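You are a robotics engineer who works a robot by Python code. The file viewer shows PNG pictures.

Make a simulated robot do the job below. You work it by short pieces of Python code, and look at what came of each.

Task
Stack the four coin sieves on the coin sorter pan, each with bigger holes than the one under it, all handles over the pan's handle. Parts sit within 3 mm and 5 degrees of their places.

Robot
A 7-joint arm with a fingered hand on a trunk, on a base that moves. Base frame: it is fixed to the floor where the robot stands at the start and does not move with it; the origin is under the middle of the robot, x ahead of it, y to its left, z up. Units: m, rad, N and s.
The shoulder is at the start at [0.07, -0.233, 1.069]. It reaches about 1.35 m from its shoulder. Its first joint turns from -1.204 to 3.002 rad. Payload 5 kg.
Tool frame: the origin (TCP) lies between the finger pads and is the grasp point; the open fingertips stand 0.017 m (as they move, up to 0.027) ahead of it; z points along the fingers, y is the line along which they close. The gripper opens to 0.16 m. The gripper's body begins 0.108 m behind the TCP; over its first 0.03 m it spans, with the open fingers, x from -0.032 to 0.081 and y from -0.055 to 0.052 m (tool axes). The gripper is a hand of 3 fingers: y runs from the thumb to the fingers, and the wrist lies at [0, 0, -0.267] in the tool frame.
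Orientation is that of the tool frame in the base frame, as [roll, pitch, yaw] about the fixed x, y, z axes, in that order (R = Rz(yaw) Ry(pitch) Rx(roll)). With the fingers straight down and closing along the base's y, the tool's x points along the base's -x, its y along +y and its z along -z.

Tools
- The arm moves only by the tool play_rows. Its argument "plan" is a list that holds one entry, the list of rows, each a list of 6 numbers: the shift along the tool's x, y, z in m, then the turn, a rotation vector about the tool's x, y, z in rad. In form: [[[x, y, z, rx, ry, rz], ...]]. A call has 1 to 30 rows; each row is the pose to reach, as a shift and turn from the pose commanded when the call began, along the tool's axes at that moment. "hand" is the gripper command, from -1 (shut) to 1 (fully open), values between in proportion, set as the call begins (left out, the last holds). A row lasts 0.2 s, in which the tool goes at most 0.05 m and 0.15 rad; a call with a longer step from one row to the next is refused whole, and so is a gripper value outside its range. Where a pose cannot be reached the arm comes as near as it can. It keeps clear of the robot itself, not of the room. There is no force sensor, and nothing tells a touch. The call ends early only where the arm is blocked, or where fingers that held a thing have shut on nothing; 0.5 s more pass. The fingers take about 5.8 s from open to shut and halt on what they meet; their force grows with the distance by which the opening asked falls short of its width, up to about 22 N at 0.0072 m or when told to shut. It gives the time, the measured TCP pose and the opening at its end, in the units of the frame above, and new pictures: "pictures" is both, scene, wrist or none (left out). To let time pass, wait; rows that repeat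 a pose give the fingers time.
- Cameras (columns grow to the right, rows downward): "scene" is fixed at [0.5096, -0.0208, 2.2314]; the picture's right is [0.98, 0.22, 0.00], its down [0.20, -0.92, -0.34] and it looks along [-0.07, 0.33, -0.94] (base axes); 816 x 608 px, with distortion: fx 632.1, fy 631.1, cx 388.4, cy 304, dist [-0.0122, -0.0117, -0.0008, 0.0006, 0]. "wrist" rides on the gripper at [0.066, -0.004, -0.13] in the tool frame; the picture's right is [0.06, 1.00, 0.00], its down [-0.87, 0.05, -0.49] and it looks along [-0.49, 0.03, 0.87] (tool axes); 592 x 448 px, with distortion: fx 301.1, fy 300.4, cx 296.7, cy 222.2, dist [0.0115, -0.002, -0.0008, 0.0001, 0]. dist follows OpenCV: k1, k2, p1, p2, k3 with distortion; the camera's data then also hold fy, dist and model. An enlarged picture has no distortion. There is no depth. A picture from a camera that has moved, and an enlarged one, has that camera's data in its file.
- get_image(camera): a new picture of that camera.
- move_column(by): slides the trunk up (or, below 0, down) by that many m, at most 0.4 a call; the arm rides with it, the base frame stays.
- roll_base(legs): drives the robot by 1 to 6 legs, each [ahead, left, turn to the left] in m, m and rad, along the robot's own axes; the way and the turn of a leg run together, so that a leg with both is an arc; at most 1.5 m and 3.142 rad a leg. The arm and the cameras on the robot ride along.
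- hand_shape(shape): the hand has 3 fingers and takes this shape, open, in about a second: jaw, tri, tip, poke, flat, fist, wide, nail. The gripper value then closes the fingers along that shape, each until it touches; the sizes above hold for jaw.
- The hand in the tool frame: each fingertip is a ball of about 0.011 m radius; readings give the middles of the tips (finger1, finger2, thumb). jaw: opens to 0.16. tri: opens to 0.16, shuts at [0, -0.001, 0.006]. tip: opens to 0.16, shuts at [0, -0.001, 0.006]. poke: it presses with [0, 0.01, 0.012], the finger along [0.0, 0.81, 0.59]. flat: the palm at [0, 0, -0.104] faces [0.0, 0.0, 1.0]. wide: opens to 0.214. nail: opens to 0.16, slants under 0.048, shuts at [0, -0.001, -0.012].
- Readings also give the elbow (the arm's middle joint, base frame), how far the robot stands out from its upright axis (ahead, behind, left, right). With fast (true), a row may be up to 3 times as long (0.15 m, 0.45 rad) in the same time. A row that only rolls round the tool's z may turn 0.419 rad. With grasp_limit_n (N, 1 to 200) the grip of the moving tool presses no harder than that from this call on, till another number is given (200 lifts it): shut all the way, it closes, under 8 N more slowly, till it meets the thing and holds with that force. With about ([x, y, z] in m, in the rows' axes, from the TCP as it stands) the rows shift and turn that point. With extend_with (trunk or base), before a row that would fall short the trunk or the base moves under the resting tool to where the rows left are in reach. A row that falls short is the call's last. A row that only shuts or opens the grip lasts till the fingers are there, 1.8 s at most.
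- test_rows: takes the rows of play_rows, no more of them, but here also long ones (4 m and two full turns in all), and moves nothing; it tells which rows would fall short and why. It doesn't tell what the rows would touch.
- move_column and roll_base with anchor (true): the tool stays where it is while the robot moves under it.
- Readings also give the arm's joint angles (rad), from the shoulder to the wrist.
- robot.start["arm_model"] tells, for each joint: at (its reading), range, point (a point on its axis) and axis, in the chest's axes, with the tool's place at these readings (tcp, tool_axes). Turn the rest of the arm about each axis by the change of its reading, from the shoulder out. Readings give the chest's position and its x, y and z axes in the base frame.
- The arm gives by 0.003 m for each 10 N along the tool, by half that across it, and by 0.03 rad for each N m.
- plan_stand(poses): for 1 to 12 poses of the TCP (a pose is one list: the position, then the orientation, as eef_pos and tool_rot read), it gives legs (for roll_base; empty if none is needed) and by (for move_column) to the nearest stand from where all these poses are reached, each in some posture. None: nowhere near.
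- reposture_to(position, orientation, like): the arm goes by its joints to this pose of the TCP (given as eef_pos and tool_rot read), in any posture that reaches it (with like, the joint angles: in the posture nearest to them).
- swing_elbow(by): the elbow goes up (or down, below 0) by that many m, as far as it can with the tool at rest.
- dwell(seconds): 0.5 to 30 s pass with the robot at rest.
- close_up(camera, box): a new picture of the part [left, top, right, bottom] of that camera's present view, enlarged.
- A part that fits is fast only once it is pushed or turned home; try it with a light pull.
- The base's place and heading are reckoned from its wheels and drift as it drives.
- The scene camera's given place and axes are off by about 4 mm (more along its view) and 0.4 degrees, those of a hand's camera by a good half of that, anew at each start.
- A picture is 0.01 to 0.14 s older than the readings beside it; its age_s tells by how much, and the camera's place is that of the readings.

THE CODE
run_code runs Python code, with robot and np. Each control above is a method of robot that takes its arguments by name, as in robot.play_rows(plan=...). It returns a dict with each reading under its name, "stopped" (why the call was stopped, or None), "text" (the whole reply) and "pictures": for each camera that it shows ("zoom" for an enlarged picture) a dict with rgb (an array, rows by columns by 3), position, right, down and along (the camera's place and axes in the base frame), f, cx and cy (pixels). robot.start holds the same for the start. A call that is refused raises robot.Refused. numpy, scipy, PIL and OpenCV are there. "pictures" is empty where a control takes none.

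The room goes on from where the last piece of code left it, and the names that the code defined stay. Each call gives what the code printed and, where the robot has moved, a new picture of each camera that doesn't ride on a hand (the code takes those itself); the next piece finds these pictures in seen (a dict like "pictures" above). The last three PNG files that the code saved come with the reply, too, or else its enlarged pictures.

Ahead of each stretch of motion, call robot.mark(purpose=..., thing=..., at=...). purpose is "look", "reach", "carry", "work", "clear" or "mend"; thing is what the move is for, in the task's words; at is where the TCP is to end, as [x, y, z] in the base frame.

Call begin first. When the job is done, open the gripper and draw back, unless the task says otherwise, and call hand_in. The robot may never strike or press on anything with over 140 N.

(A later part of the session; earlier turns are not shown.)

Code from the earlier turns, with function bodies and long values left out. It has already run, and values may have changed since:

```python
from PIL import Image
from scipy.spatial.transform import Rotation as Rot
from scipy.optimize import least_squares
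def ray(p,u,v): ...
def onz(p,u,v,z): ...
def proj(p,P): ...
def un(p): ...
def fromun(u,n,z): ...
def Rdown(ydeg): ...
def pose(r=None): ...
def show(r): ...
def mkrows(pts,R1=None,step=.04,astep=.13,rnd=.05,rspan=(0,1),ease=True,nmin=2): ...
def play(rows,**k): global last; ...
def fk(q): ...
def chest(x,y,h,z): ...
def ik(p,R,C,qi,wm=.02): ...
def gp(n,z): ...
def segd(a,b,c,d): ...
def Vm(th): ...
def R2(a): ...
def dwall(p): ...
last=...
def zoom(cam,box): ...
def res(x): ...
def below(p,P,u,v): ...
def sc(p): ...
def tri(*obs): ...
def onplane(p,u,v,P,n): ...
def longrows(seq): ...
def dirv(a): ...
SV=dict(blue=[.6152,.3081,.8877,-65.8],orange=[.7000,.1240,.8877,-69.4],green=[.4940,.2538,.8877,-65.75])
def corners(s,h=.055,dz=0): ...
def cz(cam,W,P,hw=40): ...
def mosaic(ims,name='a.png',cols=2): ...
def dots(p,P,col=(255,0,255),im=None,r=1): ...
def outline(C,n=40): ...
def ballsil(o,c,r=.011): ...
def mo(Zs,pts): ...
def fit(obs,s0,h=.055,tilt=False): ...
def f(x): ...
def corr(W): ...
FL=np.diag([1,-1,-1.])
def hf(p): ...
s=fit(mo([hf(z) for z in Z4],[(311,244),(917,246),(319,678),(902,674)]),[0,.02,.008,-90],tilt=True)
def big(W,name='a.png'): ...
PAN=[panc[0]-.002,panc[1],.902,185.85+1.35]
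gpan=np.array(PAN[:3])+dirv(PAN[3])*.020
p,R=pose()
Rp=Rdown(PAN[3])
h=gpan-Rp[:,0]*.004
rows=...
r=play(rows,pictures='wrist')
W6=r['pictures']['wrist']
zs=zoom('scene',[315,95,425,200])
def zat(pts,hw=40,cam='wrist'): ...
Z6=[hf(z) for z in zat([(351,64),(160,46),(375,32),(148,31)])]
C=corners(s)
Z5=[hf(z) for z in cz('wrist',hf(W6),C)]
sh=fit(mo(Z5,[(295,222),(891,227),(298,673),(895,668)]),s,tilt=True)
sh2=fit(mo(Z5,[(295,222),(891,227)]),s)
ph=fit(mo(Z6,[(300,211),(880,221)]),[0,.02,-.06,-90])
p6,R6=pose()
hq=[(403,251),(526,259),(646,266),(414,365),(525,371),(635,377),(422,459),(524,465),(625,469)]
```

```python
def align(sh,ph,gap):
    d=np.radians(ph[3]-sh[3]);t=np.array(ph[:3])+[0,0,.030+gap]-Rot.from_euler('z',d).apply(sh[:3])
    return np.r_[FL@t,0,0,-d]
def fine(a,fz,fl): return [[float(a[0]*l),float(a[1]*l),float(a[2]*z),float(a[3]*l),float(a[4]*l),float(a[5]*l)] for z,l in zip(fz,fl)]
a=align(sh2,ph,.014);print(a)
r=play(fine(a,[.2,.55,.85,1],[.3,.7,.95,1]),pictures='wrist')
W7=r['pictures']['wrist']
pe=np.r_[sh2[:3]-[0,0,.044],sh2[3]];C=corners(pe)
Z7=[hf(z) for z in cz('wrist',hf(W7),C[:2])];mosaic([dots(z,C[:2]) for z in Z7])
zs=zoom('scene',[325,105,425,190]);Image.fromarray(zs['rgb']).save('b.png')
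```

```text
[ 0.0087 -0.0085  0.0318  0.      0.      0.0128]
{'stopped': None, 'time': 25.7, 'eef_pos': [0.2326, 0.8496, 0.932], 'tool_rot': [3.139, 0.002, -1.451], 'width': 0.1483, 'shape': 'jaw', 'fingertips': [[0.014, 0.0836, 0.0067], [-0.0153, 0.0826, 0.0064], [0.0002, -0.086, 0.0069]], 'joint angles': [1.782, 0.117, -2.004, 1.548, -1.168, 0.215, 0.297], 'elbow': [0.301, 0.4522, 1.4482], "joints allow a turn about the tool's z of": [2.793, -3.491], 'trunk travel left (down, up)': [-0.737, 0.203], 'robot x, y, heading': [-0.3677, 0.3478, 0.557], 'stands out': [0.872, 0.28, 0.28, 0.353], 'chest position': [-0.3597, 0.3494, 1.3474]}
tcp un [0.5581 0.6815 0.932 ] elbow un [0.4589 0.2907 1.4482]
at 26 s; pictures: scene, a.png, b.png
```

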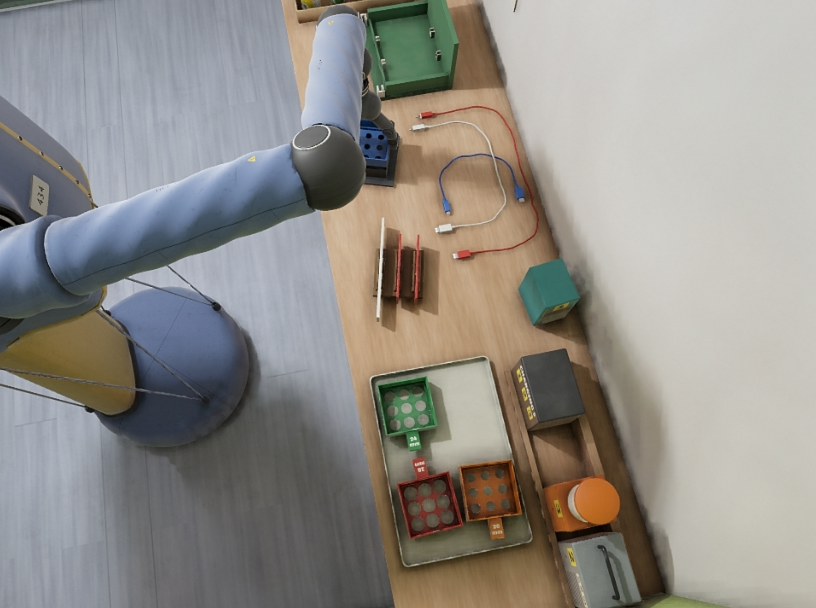

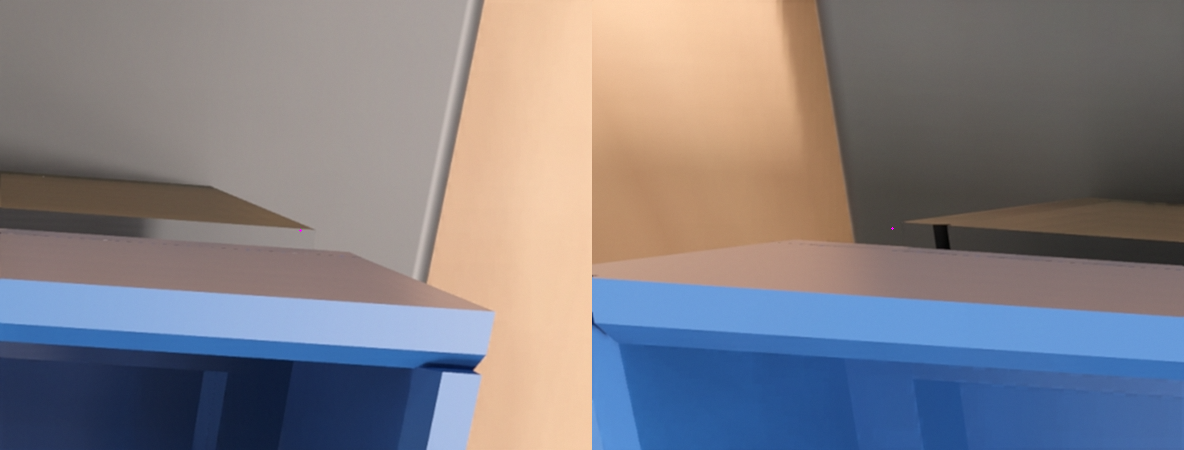

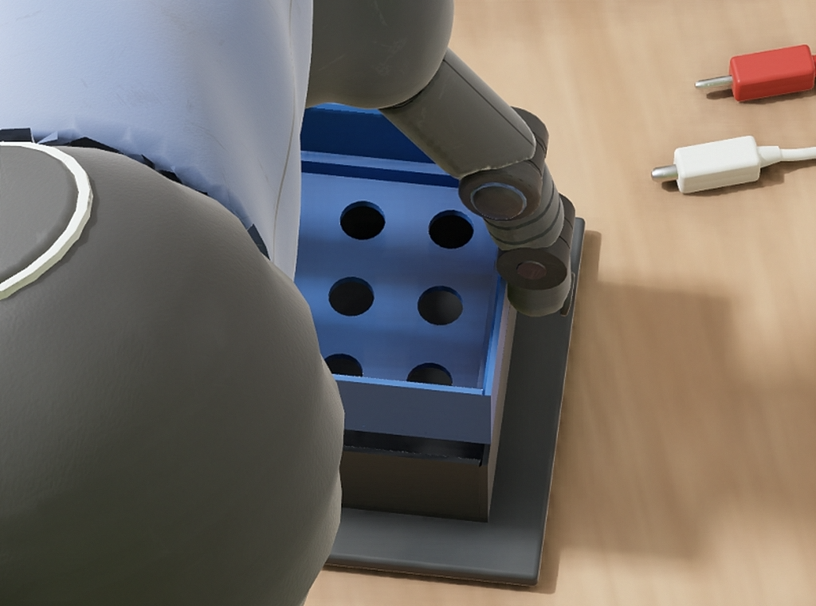

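```python
ph=fit(mo(Z7,[(315,230),(904,221)]),pe);print(ph-sh2)
a=align(sh2,ph,-.0005);print(a)
r=play(fine(a,[.2,.5,.8,1],[.7,1,1,1]),pictures='wrist')
W8=r['pictures']['wrist']
pe=np.r_[sh2[:3]-[0,0,.02],sh2[3]];C=corners(pe)
Z8=[hf(z) for z in cz('wrist',hf(W8),np.vstack([C[:2],corners(sh)[2:]]))];mosaic([dots(z,np.vstack([corners(sh),corners(sh,dz=-.03)[:2]])) for z in Z8])
zs=zoom('scene',[325,105,425,190]);Image.fromarray(zs['rgb']).save('b.png')
```

```text
fit [  0.0004   0.0186  -0.0352 -90.2012] res px [ 0. -0.  0.  0.]
[ 0.0003 -0.0008 -0.0437 -0.2013]
[0.0002 0.0008 0.0142 0.     0.     0.0035]
{'stopped': None, 'time': 27.6, 'eef_pos': [0.2333, 0.8483, 0.9189], 'tool_rot': [3.139, 0.002, -1.454], 'width': 0.1482, 'shape': 'jaw', 'fingertips': [[0.0154, 0.0836, 0.0065], [-0.0153, 0.0838, 0.0069], [0.0002, -0.086, 0.0069]], 'joint angles': [1.763, 0.115, -2.009, 1.543, -1.159, 0.199, 0.3], 'elbow': [0.3028, 0.4549, 1.4376], "joints allow a turn about the tool's z of": [2.793, -3.491], 'trunk travel left (down, up)': [-0.737, 0.203], 'robot x, y, heading': [-0.3677, 0.3478, 0.557], 'stands out': [0.872, 0.28, 0.28, 0.353], 'chest position': [-0.3602, 0.3492, 1.3475]}
tcp un [0.5582 0.6801 0.9189] elbow un [0.4616 0.2924 1.4376]
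at 28 s; pictures: scene, a.png, b.png
```

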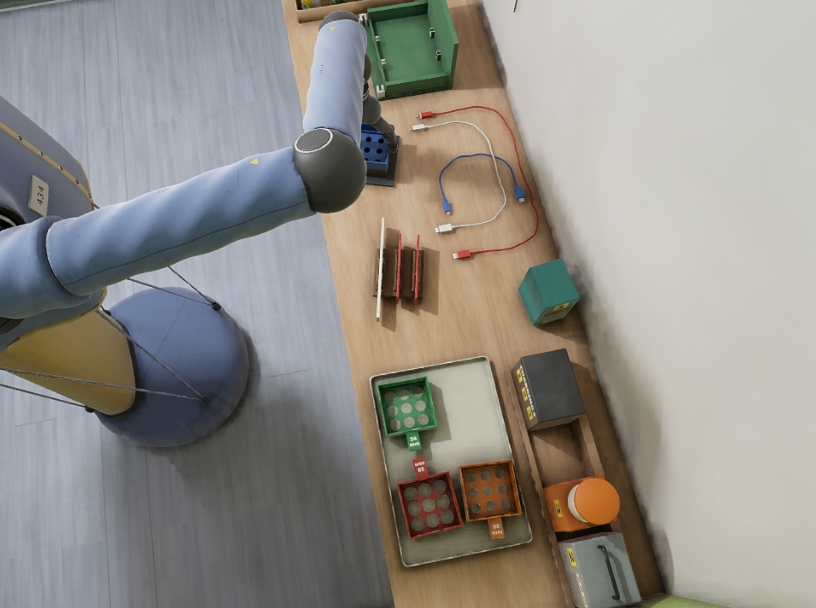

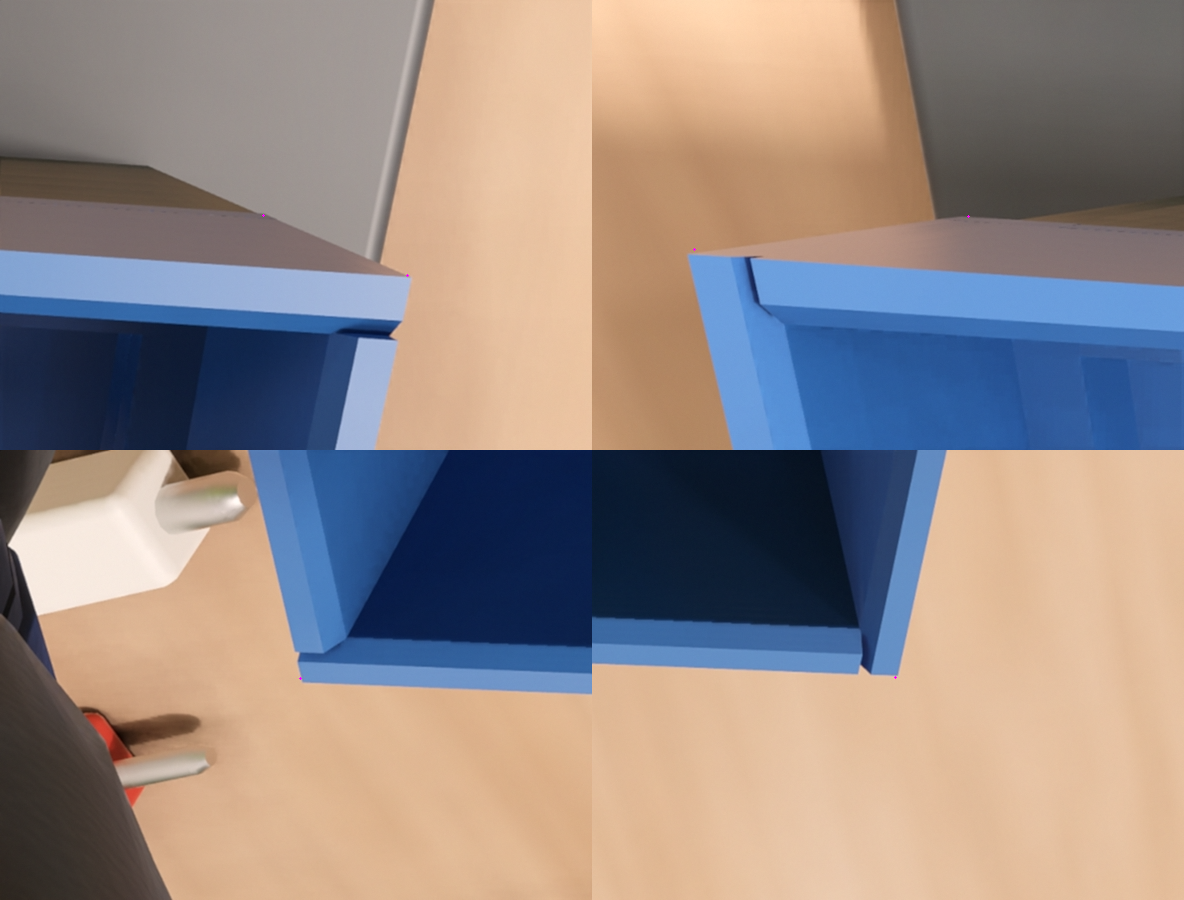

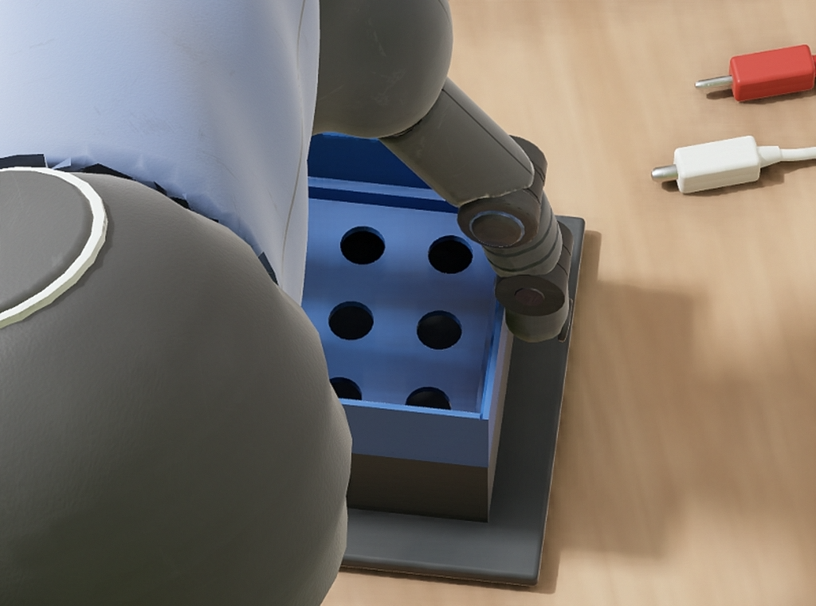

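```python
def world(sh):
    p,R=pose();c=p+R@FL@np.array(sh[:3]);d=R@FL@dirv(sh[3]);return np.r_[c,np.degrees(np.arctan2(d[1],d[0]))]
TOP=world(sh);print('top',TOP)
p,R=pose()
robot.mark(purpose='clear',thing='the 16 mm coin sieve',at=[float(p[0]),float(p[1]),float(p[2]+.06)])
r=play([[0,0,0,0,0,0]],hand=1)
assert r['width']>.158
SV['orange']=[.698,.1255,.8915,-69.15];g=np.array(SV['orange'][:3])+dirv(SV['orange'][3])*.020+[0,0,-.008]
robot.mark(purpose='reach',thing='the 20 mm coin sieve',at=[float(a) for a in g])
rows=mkrows([[p[0],p[1],1.0],[g[0],g[1],.99],g+[0,0,.045]],Rdown(SV['orange'][3]),step=.047,astep=.14,rnd=[.045,.06],rspan=(.06,.96));print(len(rows),np.array(rows[:3]))
r=play(rows,pictures='wrist')
W3=r['pictures']['wrist'];big(W3)
pe=np.array([0,.02,.008-.045,-90]);C=corners(pe);Z3=[hf(z) for z in cz('wrist',hf(W3),C)];mosaic([dots(z,C) for z in Z3],'b.png')
```

```text
top [   0.2526    0.8504    0.9274 -173.3555]
{'stopped': None, 'time': 28.7, 'eef_pos': [0.2344, 0.848, 0.9167], 'tool_rot': [3.138, 0.001, -1.46], 'width': 0.1597, 'shape': 'jaw', 'fingertips': [[0.0145, 0.0897, 0.0068], [-0.0151, 0.0896, 0.007], [0.0003, -0.091, 0.0048]], 'joint angles': [1.763, 0.117, -2.009, 1.541, -1.159, 0.199, 0.3], 'elbow': [0.3033, 0.4515, 1.4408], "joints allow a turn about the tool's z of": [2.793, -3.491], 'trunk travel left (down, up)': [-0.737, 0.203], 'robot x, y, heading': [-0.3677, 0.3478, 0.557], 'stands out': [0.876, 0.28, 0.28, 0.353], 'chest position': [-0.3599, 0.3493, 1.3475]}
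tcp un [0.559  0.6793 0.9167] elbow un [0.4607 0.2891 1.4408]
23 [[-0.0001  0.0003 -0.0186  0.      0.     -0.    ]
 [ 0.0015 -0.     -0.0556  0.      0.     -0.    ]
 [ 0.0321 -0.0146 -0.0824  0.0001  0.0002 -0.0887]]
{'stopped': None, 'time': 34.4, 'eef_pos': [0.7063, 0.109, 0.9309], 'tool_rot': [3.139, -0.005, 0.36], 'width': 0.1595, 'shape': 'jaw', 'fingertips': [[0.0154, 0.0914, 0.0069], [-0.0149, 0.0913, 0.0073], [0.0003, -0.091, 0.0048]], 'joint angles': [1.902, 1.04, -2.306, 1.178, -1.21, 0.309, -2.81], 'elbow': [0.3204, -0.0509, 1.4261], "joints allow a turn about the tool's z of": [5.934, -0.175], 'trunk travel left (down, up)': [-0.737, 0.203], 'robot x, y, heading': [-0.3677, 0.3478, 0.557], 'stands out': [0.875, 0.28, 0.28, 0.877], 'chest position': [-0.3575, 0.3435, 1.347]}
tcp un [ 0.6896 -0.1877  0.9309] elbow un [ 0.272  -0.1768  1.4261]
at 34 s; pictures: scene, a.png, b.png
```

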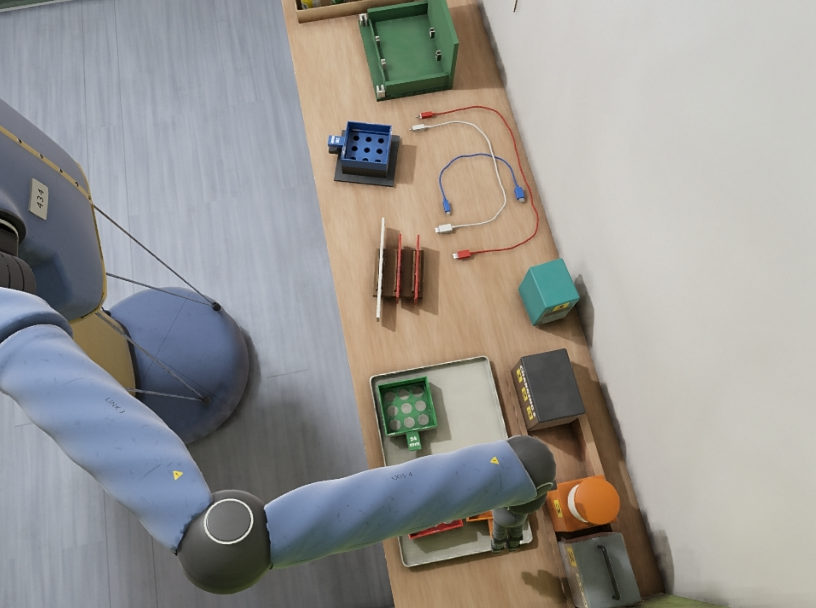

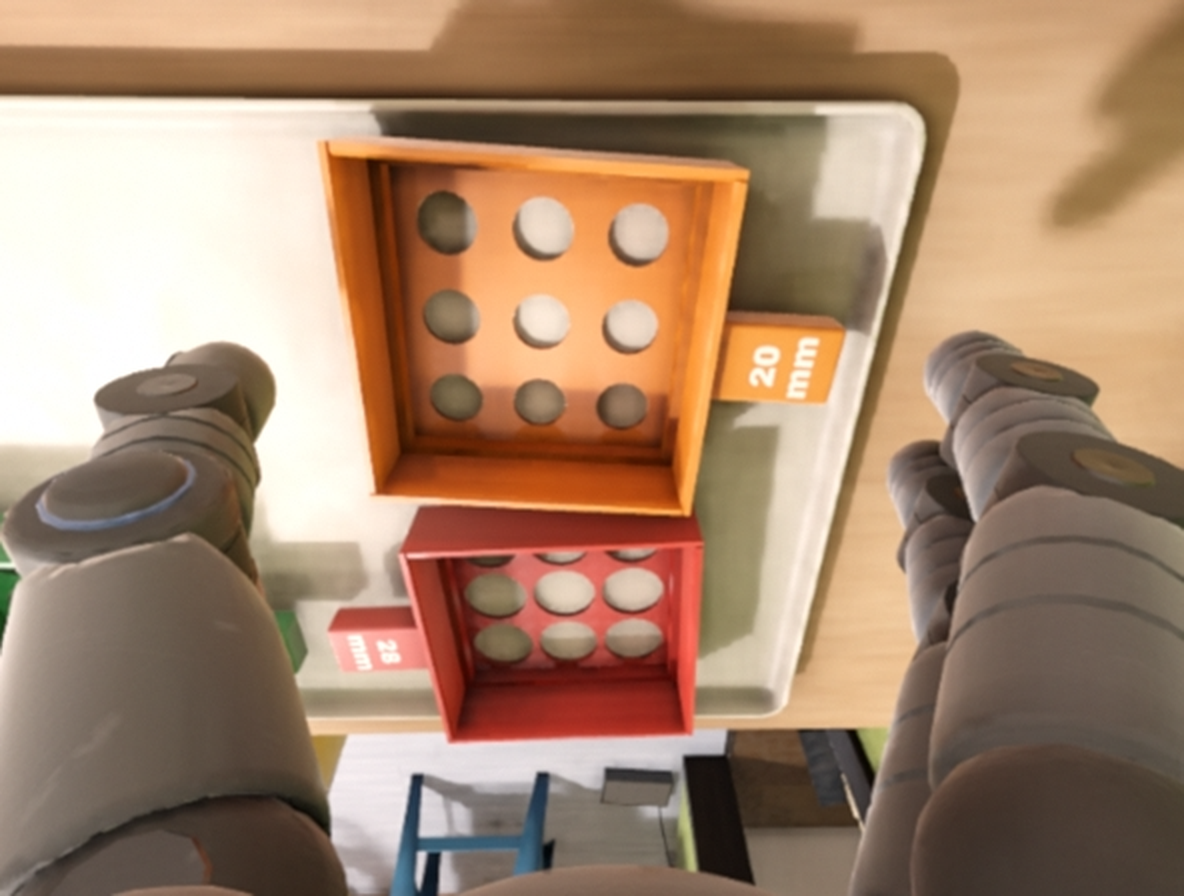

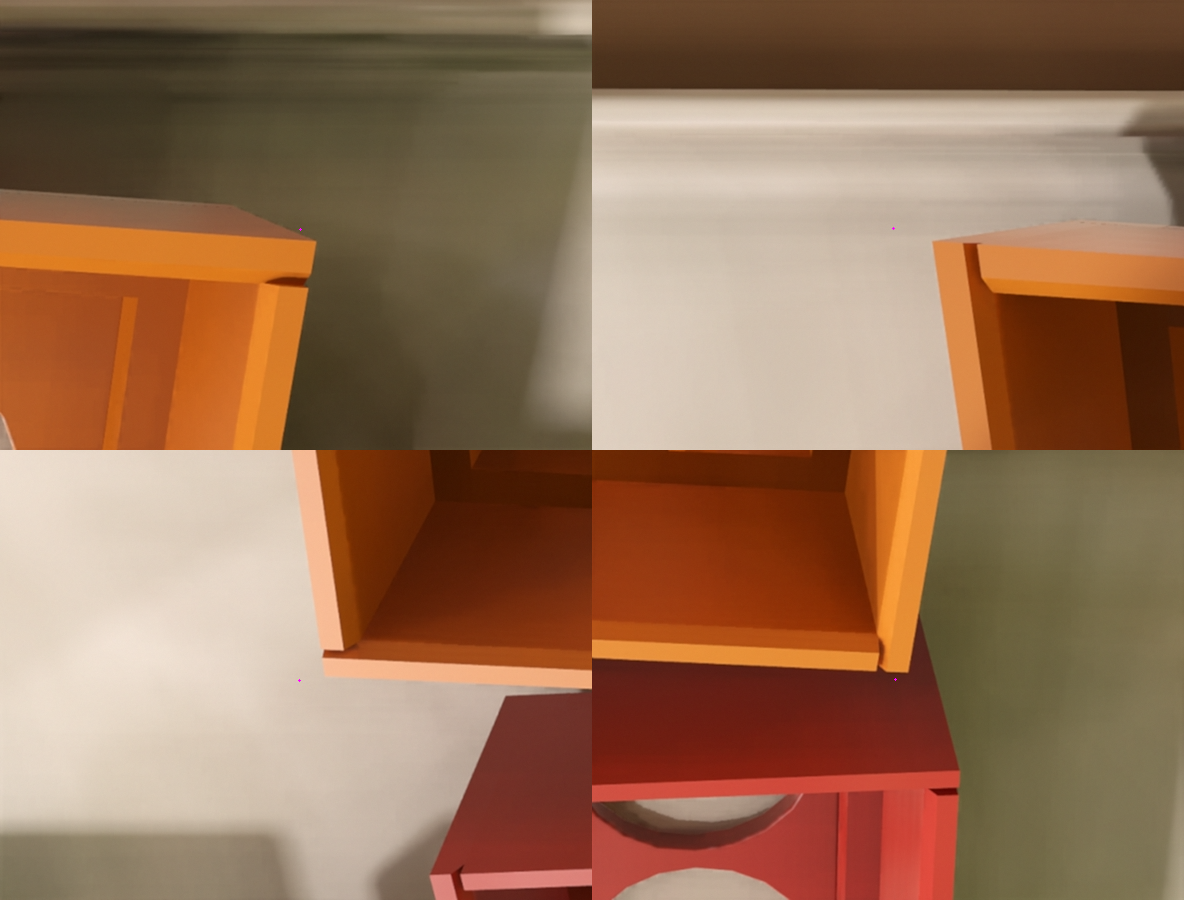

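```python
so=fit(mo(Z3,[(316,241),(933,241),(326,676),(908,672)]),pe,tilt=True);print(world(so))
zs=zoom('scene',[315,105,420,195]);Image.fromarray(zs['rgb']).save('c.png')
# red sieve, seen from here
Zr=[hf(z) for z in zat([(201,277),(352,272),(346,367),(224,371)])];mosaic([z['rgb'] for z in Zr],'a.png');pr,Rr=pose()
GB=np.array([0,.0195,.0085,-90.])
a=align(GB,so,-.03);print(a)
r=play(fine(a,[.15,.42,.7,.9,1],[.5,1,1,1,1]),pictures='wrist')
W4=r['pictures']['wrist'];C=corners(GB);Z4=[hf(z) for z in cz('wrist',hf(W4),C)];mosaic([dots(z,C) for z in Z4],'b.png')
```

```text
fit [ -0.0008   0.0182  -0.0392 -90.0328   0.0047  -0.0001] res px [ 0.  -0.   0.   0.2 -0.3 -0.2  0.2 -0.1]
[  0.6993   0.1258   0.8917 -69.4071]
[-0.0008  0.0013  0.0477  0.      0.      0.0006]
{'stopped': None, 'time': 35.9, 'eef_pos': [0.7062, 0.1091, 0.8859], 'tool_rot': [3.139, -0.005, 0.36], 'width': 0.1595, 'shape': 'jaw', 'fingertips': [[0.0154, 0.0914, 0.0069], [-0.0149, 0.0913, 0.0073], [0.0003, -0.091, 0.0048]], 'joint angles': [1.826, 1.033, -2.295, 1.159, -1.147, 0.304, -2.8], 'elbow': [0.3225, -0.0476, 1.4014], "joints allow a turn about the tool's z of": [5.934, -0.175], 'trunk travel left (down, up)': [-0.737, 0.203], 'robot x, y, heading': [-0.3677, 0.3478, 0.557], 'stands out': [0.874, 0.28, 0.28, 0.878], 'chest position': [-0.3574, 0.3436, 1.347]}
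tcp un [ 0.6895 -0.1876  0.8859] elbow un [ 0.2753 -0.1747  1.4014]
at 36 s; pictures: scene, c.png, a.png, b.png
```

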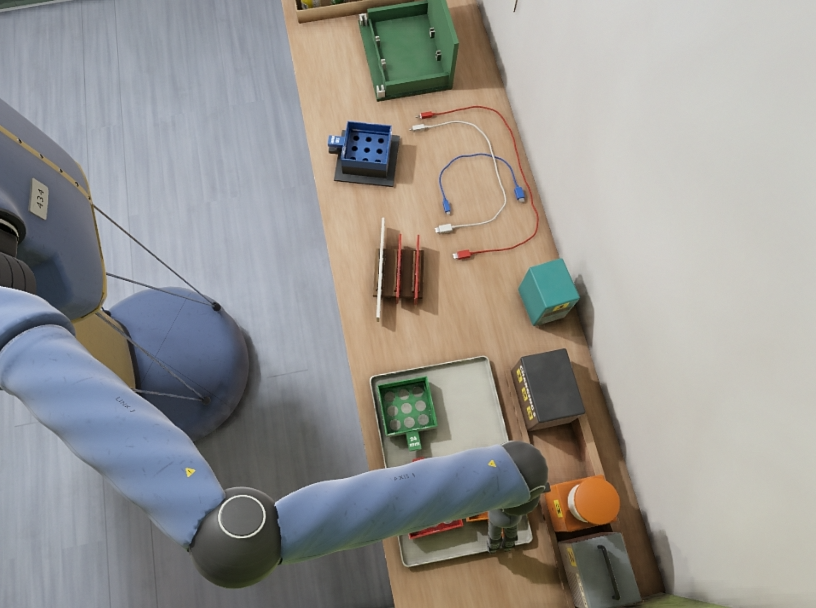

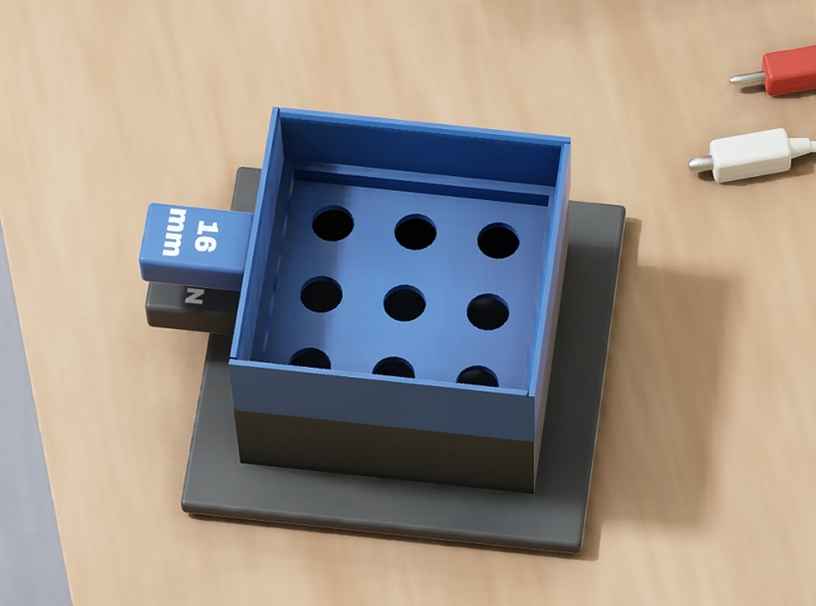

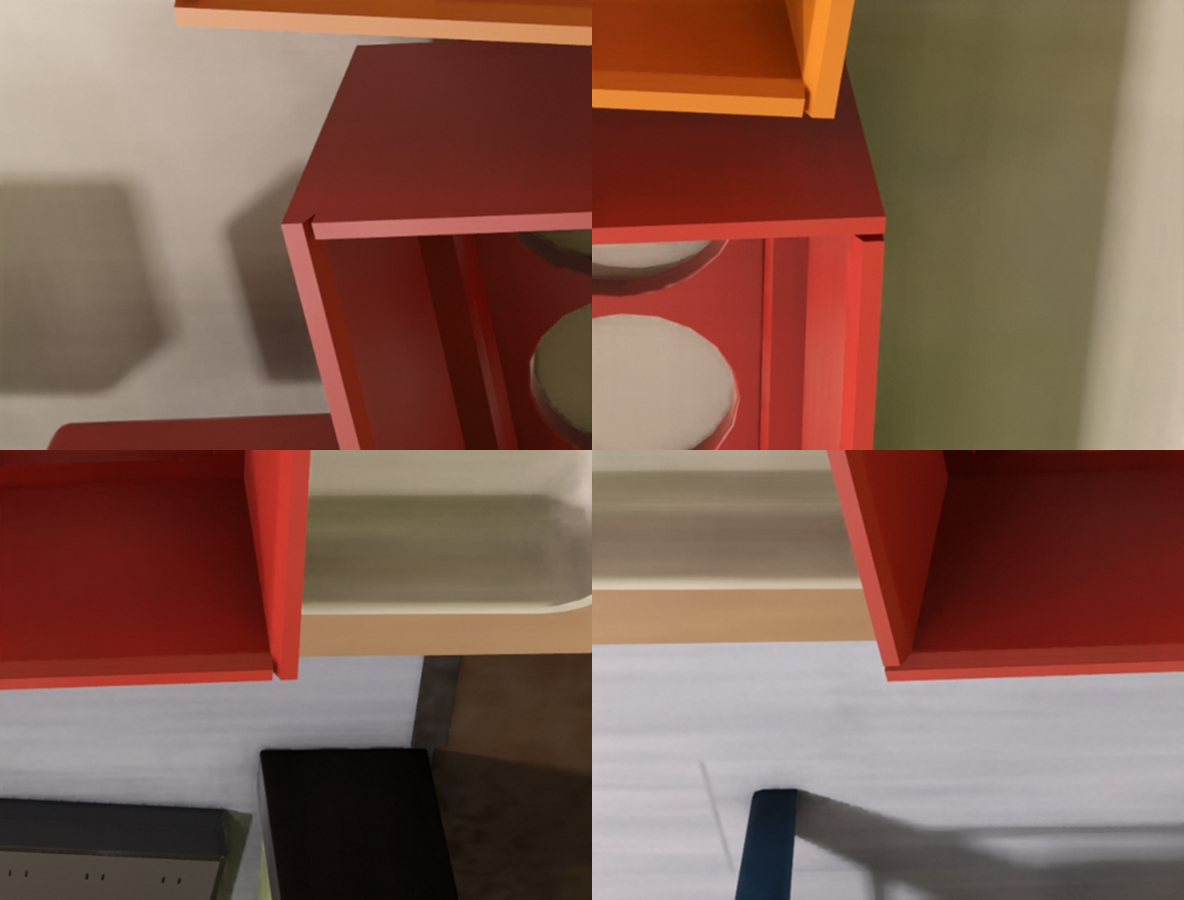

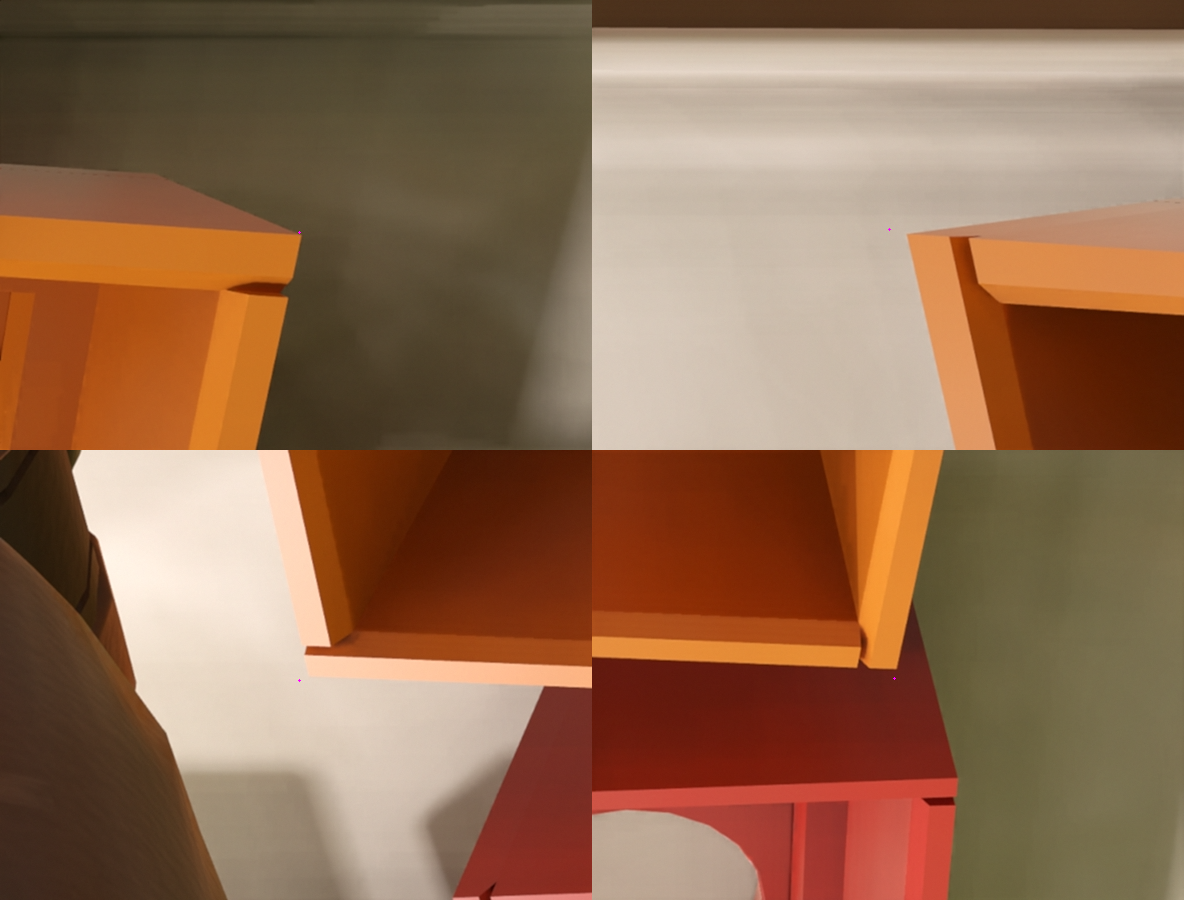

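```python
so=fit(mo(Z4,[(301,235),(907,234),(308,676),(896,669)]),GB,tilt=True)
ob=mo(Zr,[(283,224),(885,216),(297,679),(888,681)]);ob=[((3,2,1,0)[i],p,u,v) for i,p,u,v in ob]
sr=fit(ob,[-.13,.02,-.04,96]);d=Rr@FL@dirv(sr[3]);SV['red']=[*(pr+Rr@FL@sr[:3]),np.degrees(np.arctan2(d[1],d[0]))];print(SV['red'])
r=play([[0,0,0,0,0,0]],hand=-1,grasp_limit_n=12)
assert .146<r['width']<.152
def tcp_for(S,sh):
    # TCP pose that puts the held sieve (hand frame pose sh) at world pose S
    y=S[3]-sh[3]-90;R=Rdown(y);return np.array(S[:3])-R@FL@np.array(sh[:3]),R
g,Rg=tcp_for(TOP+[0,0,.03,0],so);print(g)
robot.mark(purpose='carry',thing='the 20 mm coin sieve',at=[float(a) for a in g])
p,R=pose();h=g-Rg[:,0]*.0015
rows=mkrows([[p[0],p[1],1.0],[h[0],h[1],1.025],h+[0,0,.02]],Rg,step=.045,rnd=[.06,.05],rspan=(.08,.93));print(len(rows))
r=play(rows,pictures='wrist')
W7=r['pictures']['wrist'];big(W7)
pe=np.r_[so[:3]+[.0015,0,-.05],so[3]];C=np.vstack([corners(pe)[:2],corners(so)[:2]])
Z7=[hf(z) for z in cz('wrist',hf(W7),C)];mosaic([dots(z,C) for z in Z7],'b.png')
```

```text
fit [ -0.0002   0.0191   0.0076 -90.0417   0.0053  -0.0001] res px [-0.2  0.3 -0.1 -0.5  0.5  0.2  0.   0.1]
fit [-0.1279  0.0055 -0.0395 96.1882] res px [-0.9 -1.4 -1.1  1.2  1.2  1.9  1.3 -1.7]
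[np.float64(0.584829953622143), np.float64(0.0690816973051793), np.float64(0.8907704924818035), np.float64(116.8139062058734)]
{'stopped': None, 'time': 37.1, 'eef_pos': [0.7061, 0.1091, 0.8861], 'tool_rot': [3.139, -0.005, 0.36], 'width': 0.1484, 'shape': 'jaw', 'fingertips': [[0.0144, 0.0836, 0.0067], [-0.0148, 0.0835, 0.0074], [0.0005, -0.0838, 0.0063]], 'joint angles': [1.826, 1.035, -2.293, 1.159, -1.147, 0.304, -2.8], 'elbow': [0.3225, -0.0476, 1.4014], "joints allow a turn about the tool's z of": [5.934, -0.175], 'trunk travel left (down, up)': [-0.737, 0.203], 'robot x, y, heading': [-0.3677, 0.3478, 0.557], 'stands out': [0.874, 0.28, 0.28, 0.873], 'chest position': [-0.3576, 0.3436, 1.347]}
tcp un [ 0.6894 -0.1875  0.8861] elbow un [ 0.2753 -0.1747  1.4014]
[0.2337 0.848  0.9497]
25
{'stopped': None, 'time': 43.2, 'eef_pos': [0.2302, 0.8442, 0.9664], 'tool_rot': [3.134, -0.001, -1.448], 'width': 0.1479, 'shape': 'jaw', 'fingertips': [[0.0144, 0.0836, 0.0067], [-0.0148, 0.0835, 0.0074], [0.0005, -0.0838, 0.0063]], 'joint angles': [1.831, 0.127, -1.993, 1.578, -1.18, 0.255, 0.311], 'elbow': [0.3004, 0.4442, 1.4759], "joints allow a turn about the tool's z of": [2.793, -3.491], 'trunk travel left (down, up)': [-0.737, 0.203], 'robot x, y, heading': [-0.3677, 0.3478, 0.557], 'stands out': [0.866, 0.28, 0.28, 0.357], 'chest position': [-0.3607, 0.3486, 1.346]}
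tcp un [0.5537 0.6776 0.9664] elbow un [0.4551 0.2836 1.4759]
at 43 s; pictures: scene, a.png, b.png
```

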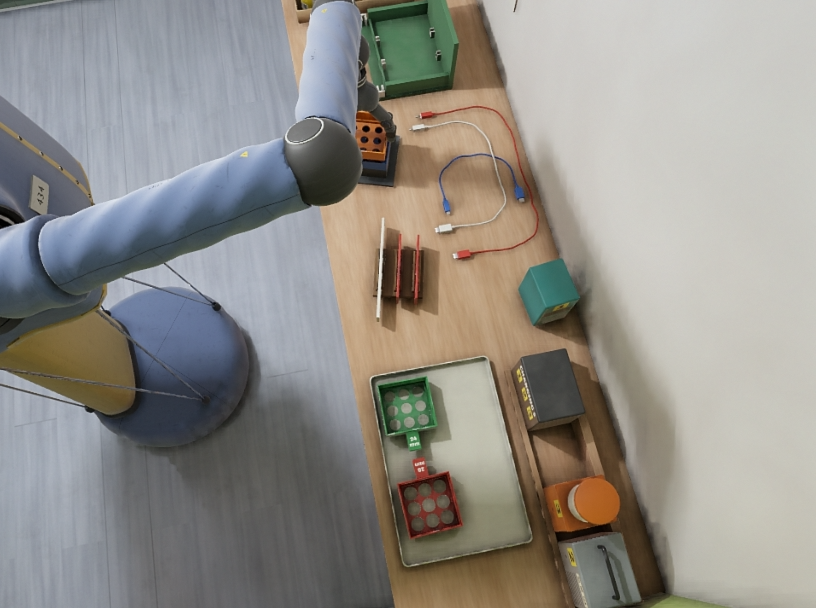

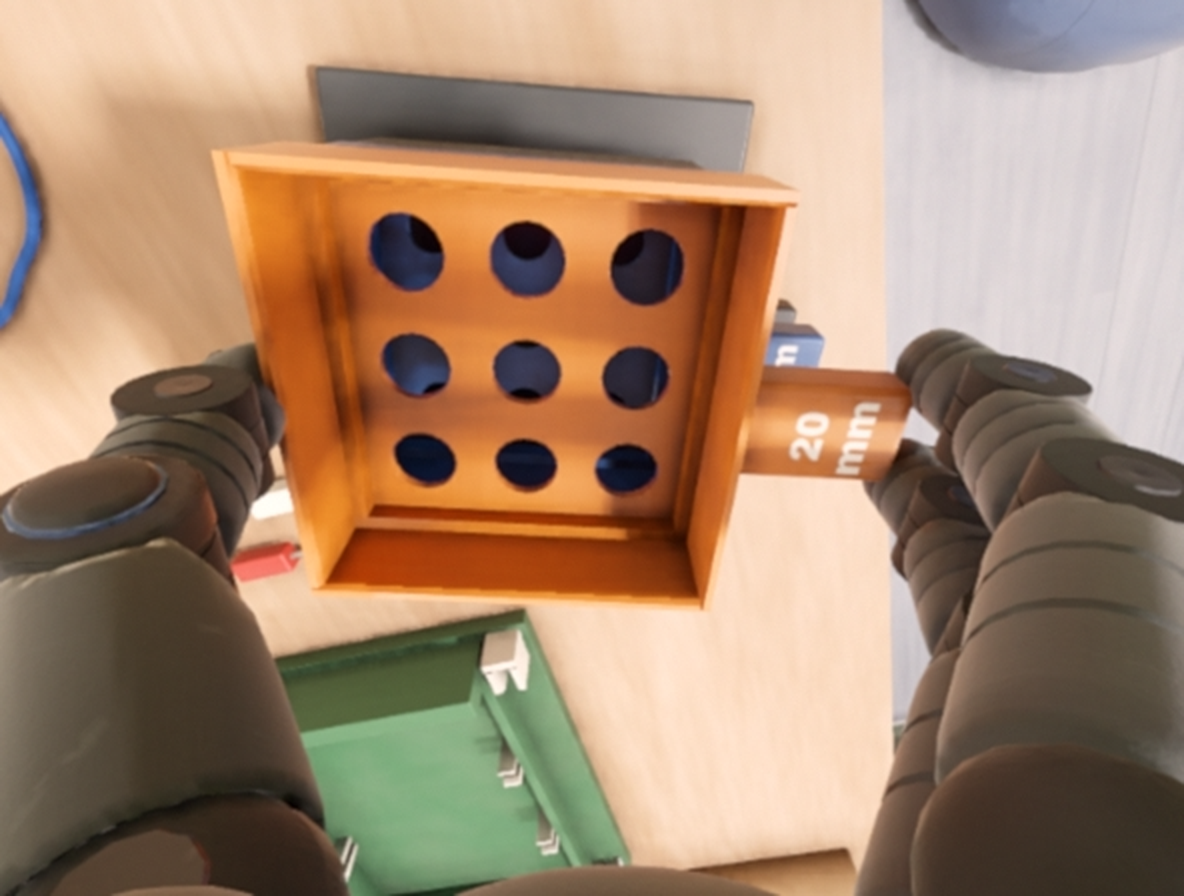

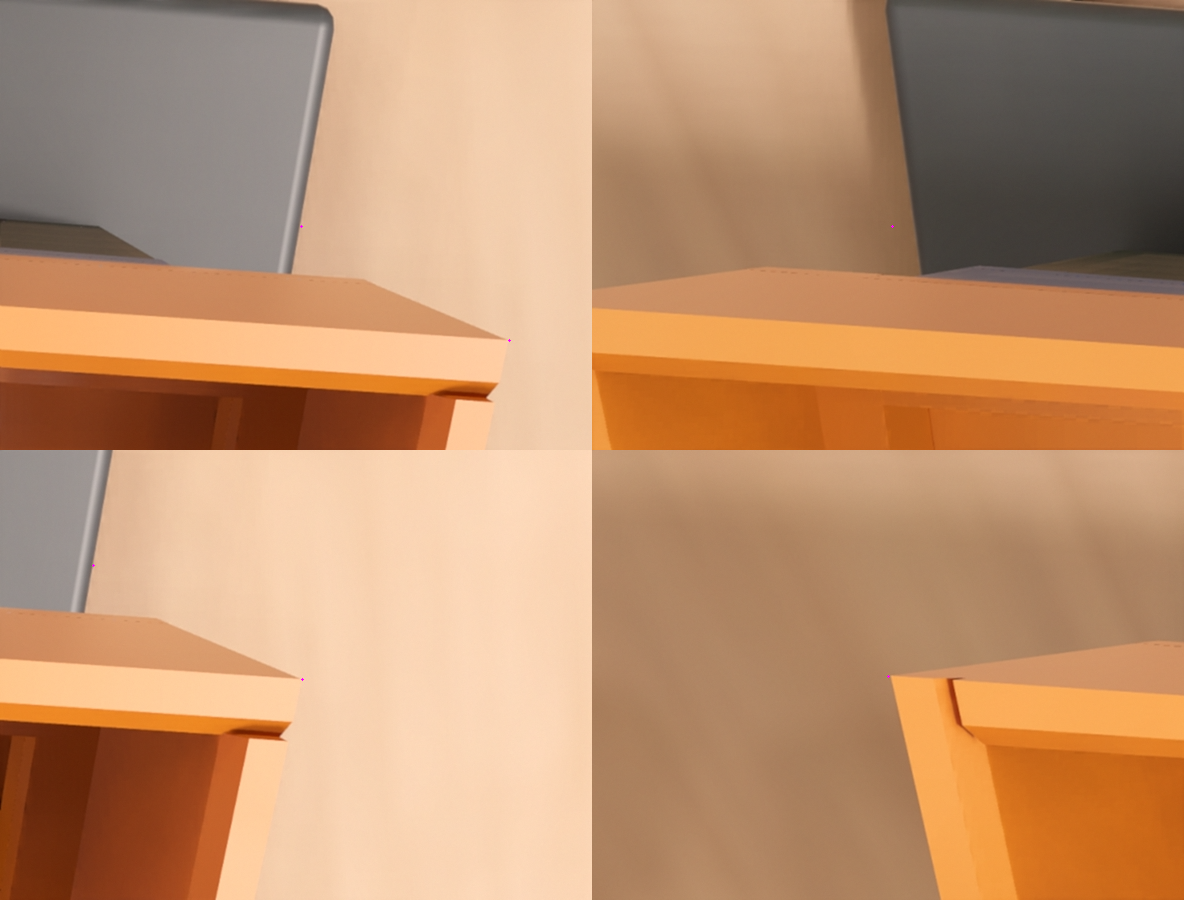

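```python
sh2=fit([(i-2,p,u,v) for i,p,u,v in mo(Z7,[None,None,(301,679),(891,676)])],so)
ph6=fit(mo(Z6,[(300,211),(880,221)]),[0,.02,-.06,-90])
def local(S,P): return Rot.from_euler('z',-S[3],degrees=True).apply(P-np.array(S[:3]))
PL=np.array([local(ph6,onz(p,u,v,ph6[2]-.037)) for i,p,u,v in mo(Z6,[None,None,(306,647),(873,500)])]);print(PL)
Z9=[hf(z) for z in zat([(365,62),(172,50)],36)];mosaic([z['rgb'] for z in Z9])
zs=zoom('scene',[325,95,425,190]);Image.fromarray(zs['rgb']).save('b.png')
```

```text
fit [ -0.0003   0.0191   0.0074 -90.0492] res px [-0. -0.  0.  0.]
fit [  0.0091   0.0278  -0.0673 -90.7312] res px [-0.  0.  0.  0.]
[[ 0.074   0.0749 -0.037 ]
 [-0.0745  0.0749 -0.037 ]]
at 43 s; pictures: a.png, b.png
```

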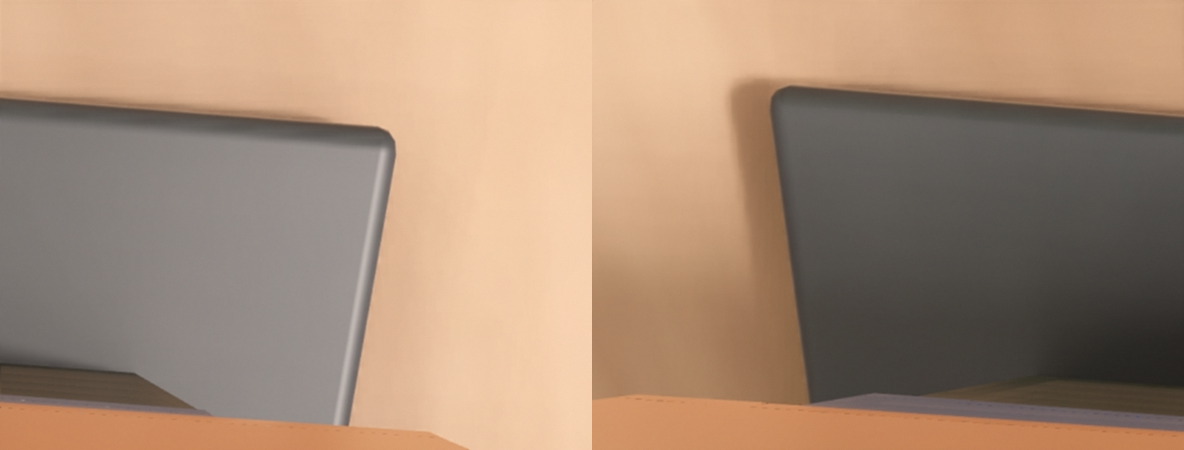

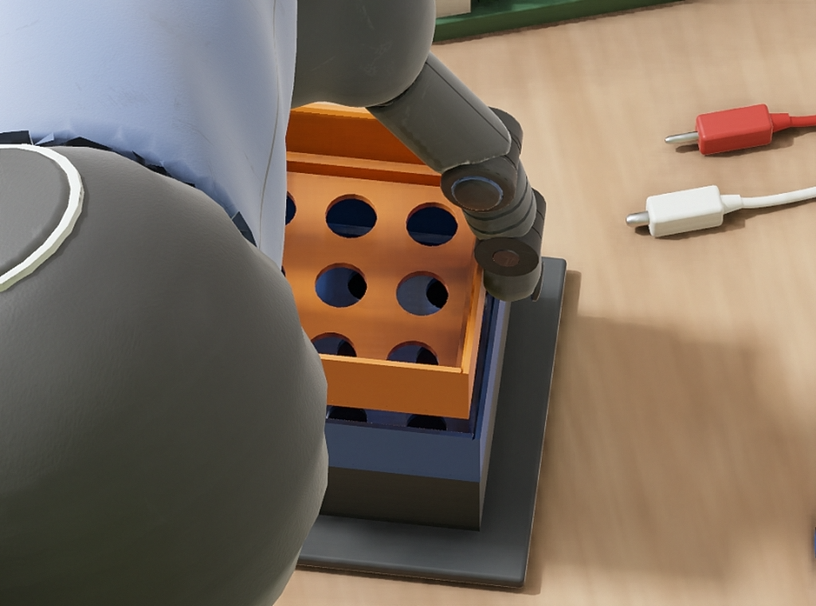

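```python
def fitpts(obs,L,s0):
    r=least_squares(lambda x:np.concatenate([proj(p,Rot.from_euler('z',x[3],degrees=True).apply(L[i])+x[:3])[0]-[u,v] for i,p,u,v in obs]),list(s0[:4]),x_scale=[1,1,1,1000]);print('fitpts',r.x,r.fun.round(1));return r.x
p1=fitpts(mo(Z9,[(400,128),(769,84)]),PL,[0,.02,-.07,-90])
p2=fit(mo(Z9,[(207,411),(876,393)]),p1)
ph=np.r_[(p1[:2]+p2[:2])/2,p1[2]+.03,(p1[3]+p2[3])/2];print(ph-sh2)
a=align(sh2,ph,.012);print(a)
r=play(fine(a,[.4,1],[.6,1]),pictures='wrist')
W7=r['pictures']['wrist']
pe=np.r_[sh2[:3]-[0,0,.042],sh2[3]];C=corners(pe)
Z7=[hf(z) for z in cz('wrist',hf(W7),C[:2])];mosaic([dots(z,C[:2]) for z in Z7])
zs=zoom('scene',[325,95,425,190]);Image.fromarray(zs['rgb']).save('b.png')
```

```text
fitpts [ -0.0037   0.0234  -0.0699 -90.3213] [0. 0. 0. 0.]
fit [ -0.0032   0.0238  -0.0698 -90.4572] res px [-0.  0.  0.  0.]
[-0.0032  0.0045 -0.0473 -0.34  ]
[-0.0033 -0.0045  0.0053  0.      0.      0.0059]
{'stopped': None, 'time': 44.0, 'eef_pos': [0.2349, 0.8474, 0.962], 'tool_rot': [3.131, 0.001, -1.454], 'width': 0.1479, 'shape': 'jaw', 'fingertips': [[0.0149, 0.0834, 0.007], [-0.0152, 0.083, 0.0073], [0.0004, -0.0848, 0.0046]], 'joint angles': [1.822, 0.122, -1.997, 1.559, -1.178, 0.257, 0.307], 'elbow': [0.2986, 0.4459, 1.4719], "joints allow a turn about the tool's z of": [2.793, -3.491], 'trunk travel left (down, up)': [-0.737, 0.203], 'robot x, y, heading': [-0.3677, 0.3478, 0.557], 'stands out': [0.872, 0.28, 0.28, 0.355], 'chest position': [-0.3606, 0.3487, 1.346]}
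tcp un [0.5593 0.6786 0.962 ] elbow un [0.4541 0.2859 1.4719]
at 44 s; pictures: scene, a.png, b.png
```

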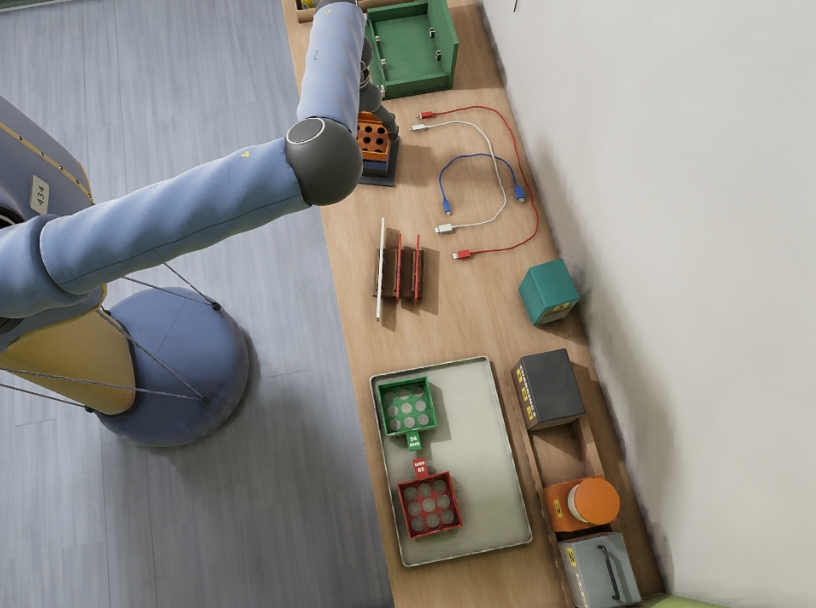

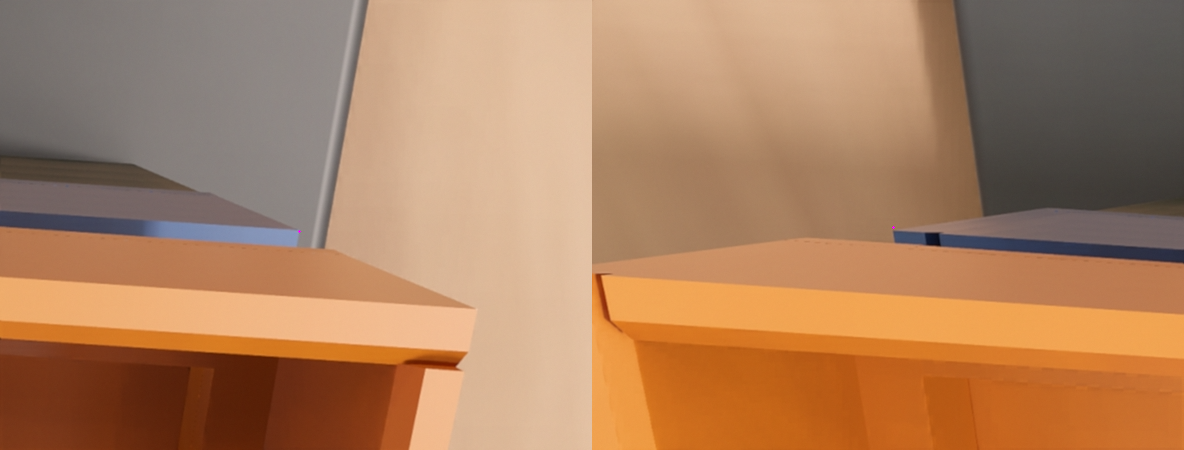

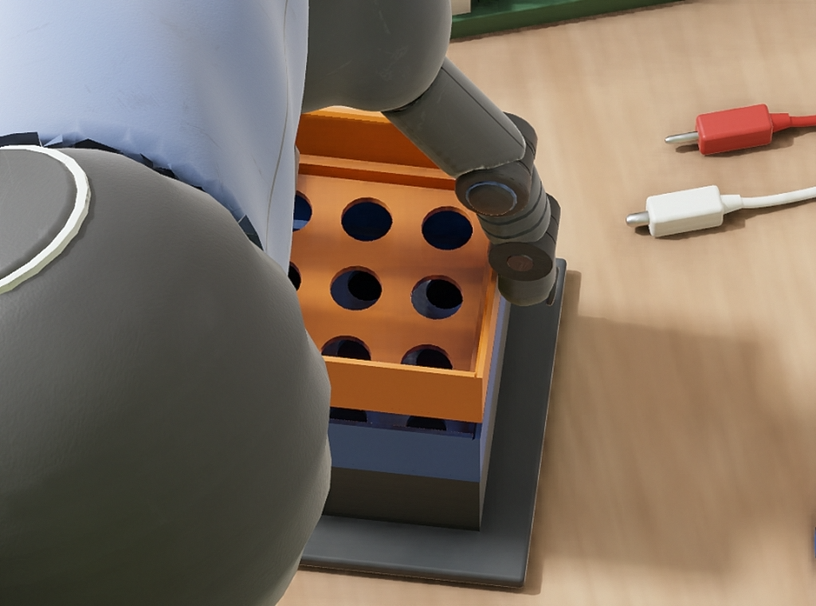

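```python
ph=fit(mo(Z7,[(299,231),(893,231)]),pe);print(ph-sh2)
a=align(sh2,ph,-.0005);print(a)
r=play(fine(a,[.3,.7,1],[1,1,1]),pictures='wrist')
def seatcheck(sh):
    W8=last['pictures']['wrist']
    C=corners(np.r_[sh[:3]-[0,0,.015],sh[3]]);k=np.argsort(-C[:,0])
    Z8=[hf(z) for z in cz('wrist',hf(W8),np.vstack([C[k[:2]],corners(sh)[k[2:]]]))];mosaic([dots(z,np.vstack([corners(sh),corners(sh,dz=-.03)[k[:2]]])) for z in Z8])
    zs=zoom('scene',[315,85,425,190]);Image.fromarray(zs['rgb']).save('b.png')
seatcheck(sh2)
```

```text
fit [ -0.0004   0.019   -0.0345 -89.9319] res px [0. 0. 0. 0.]
[-0.0001 -0.0001 -0.0419  0.1174]
[-0.0001  0.0001  0.0124  0.      0.     -0.002 ]
{'stopped': None, 'time': 45.1, 'eef_pos': [0.2337, 0.8475, 0.9503], 'tool_rot': [3.135, -0.001, -1.454], 'width': 0.1479, 'shape': 'jaw', 'fingertips': [[0.0149, 0.0834, 0.007], [-0.0152, 0.083, 0.0073], [0.0004, -0.0848, 0.0046]], 'joint angles': [1.808, 0.119, -2.002, 1.555, -1.171, 0.243, 0.304], 'elbow': [0.3021, 0.4496, 1.4634], "joints allow a turn about the tool's z of": [2.793, -3.491], 'trunk travel left (down, up)': [-0.737, 0.203], 'robot x, y, heading': [-0.3677, 0.3478, 0.557], 'stands out': [0.872, 0.28, 0.28, 0.354], 'chest position': [-0.3609, 0.3484, 1.346]}
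tcp un [0.5582 0.6792 0.9503] elbow un [0.4589 0.2879 1.4634]
at 45 s; pictures: scene, a.png, b.png
```

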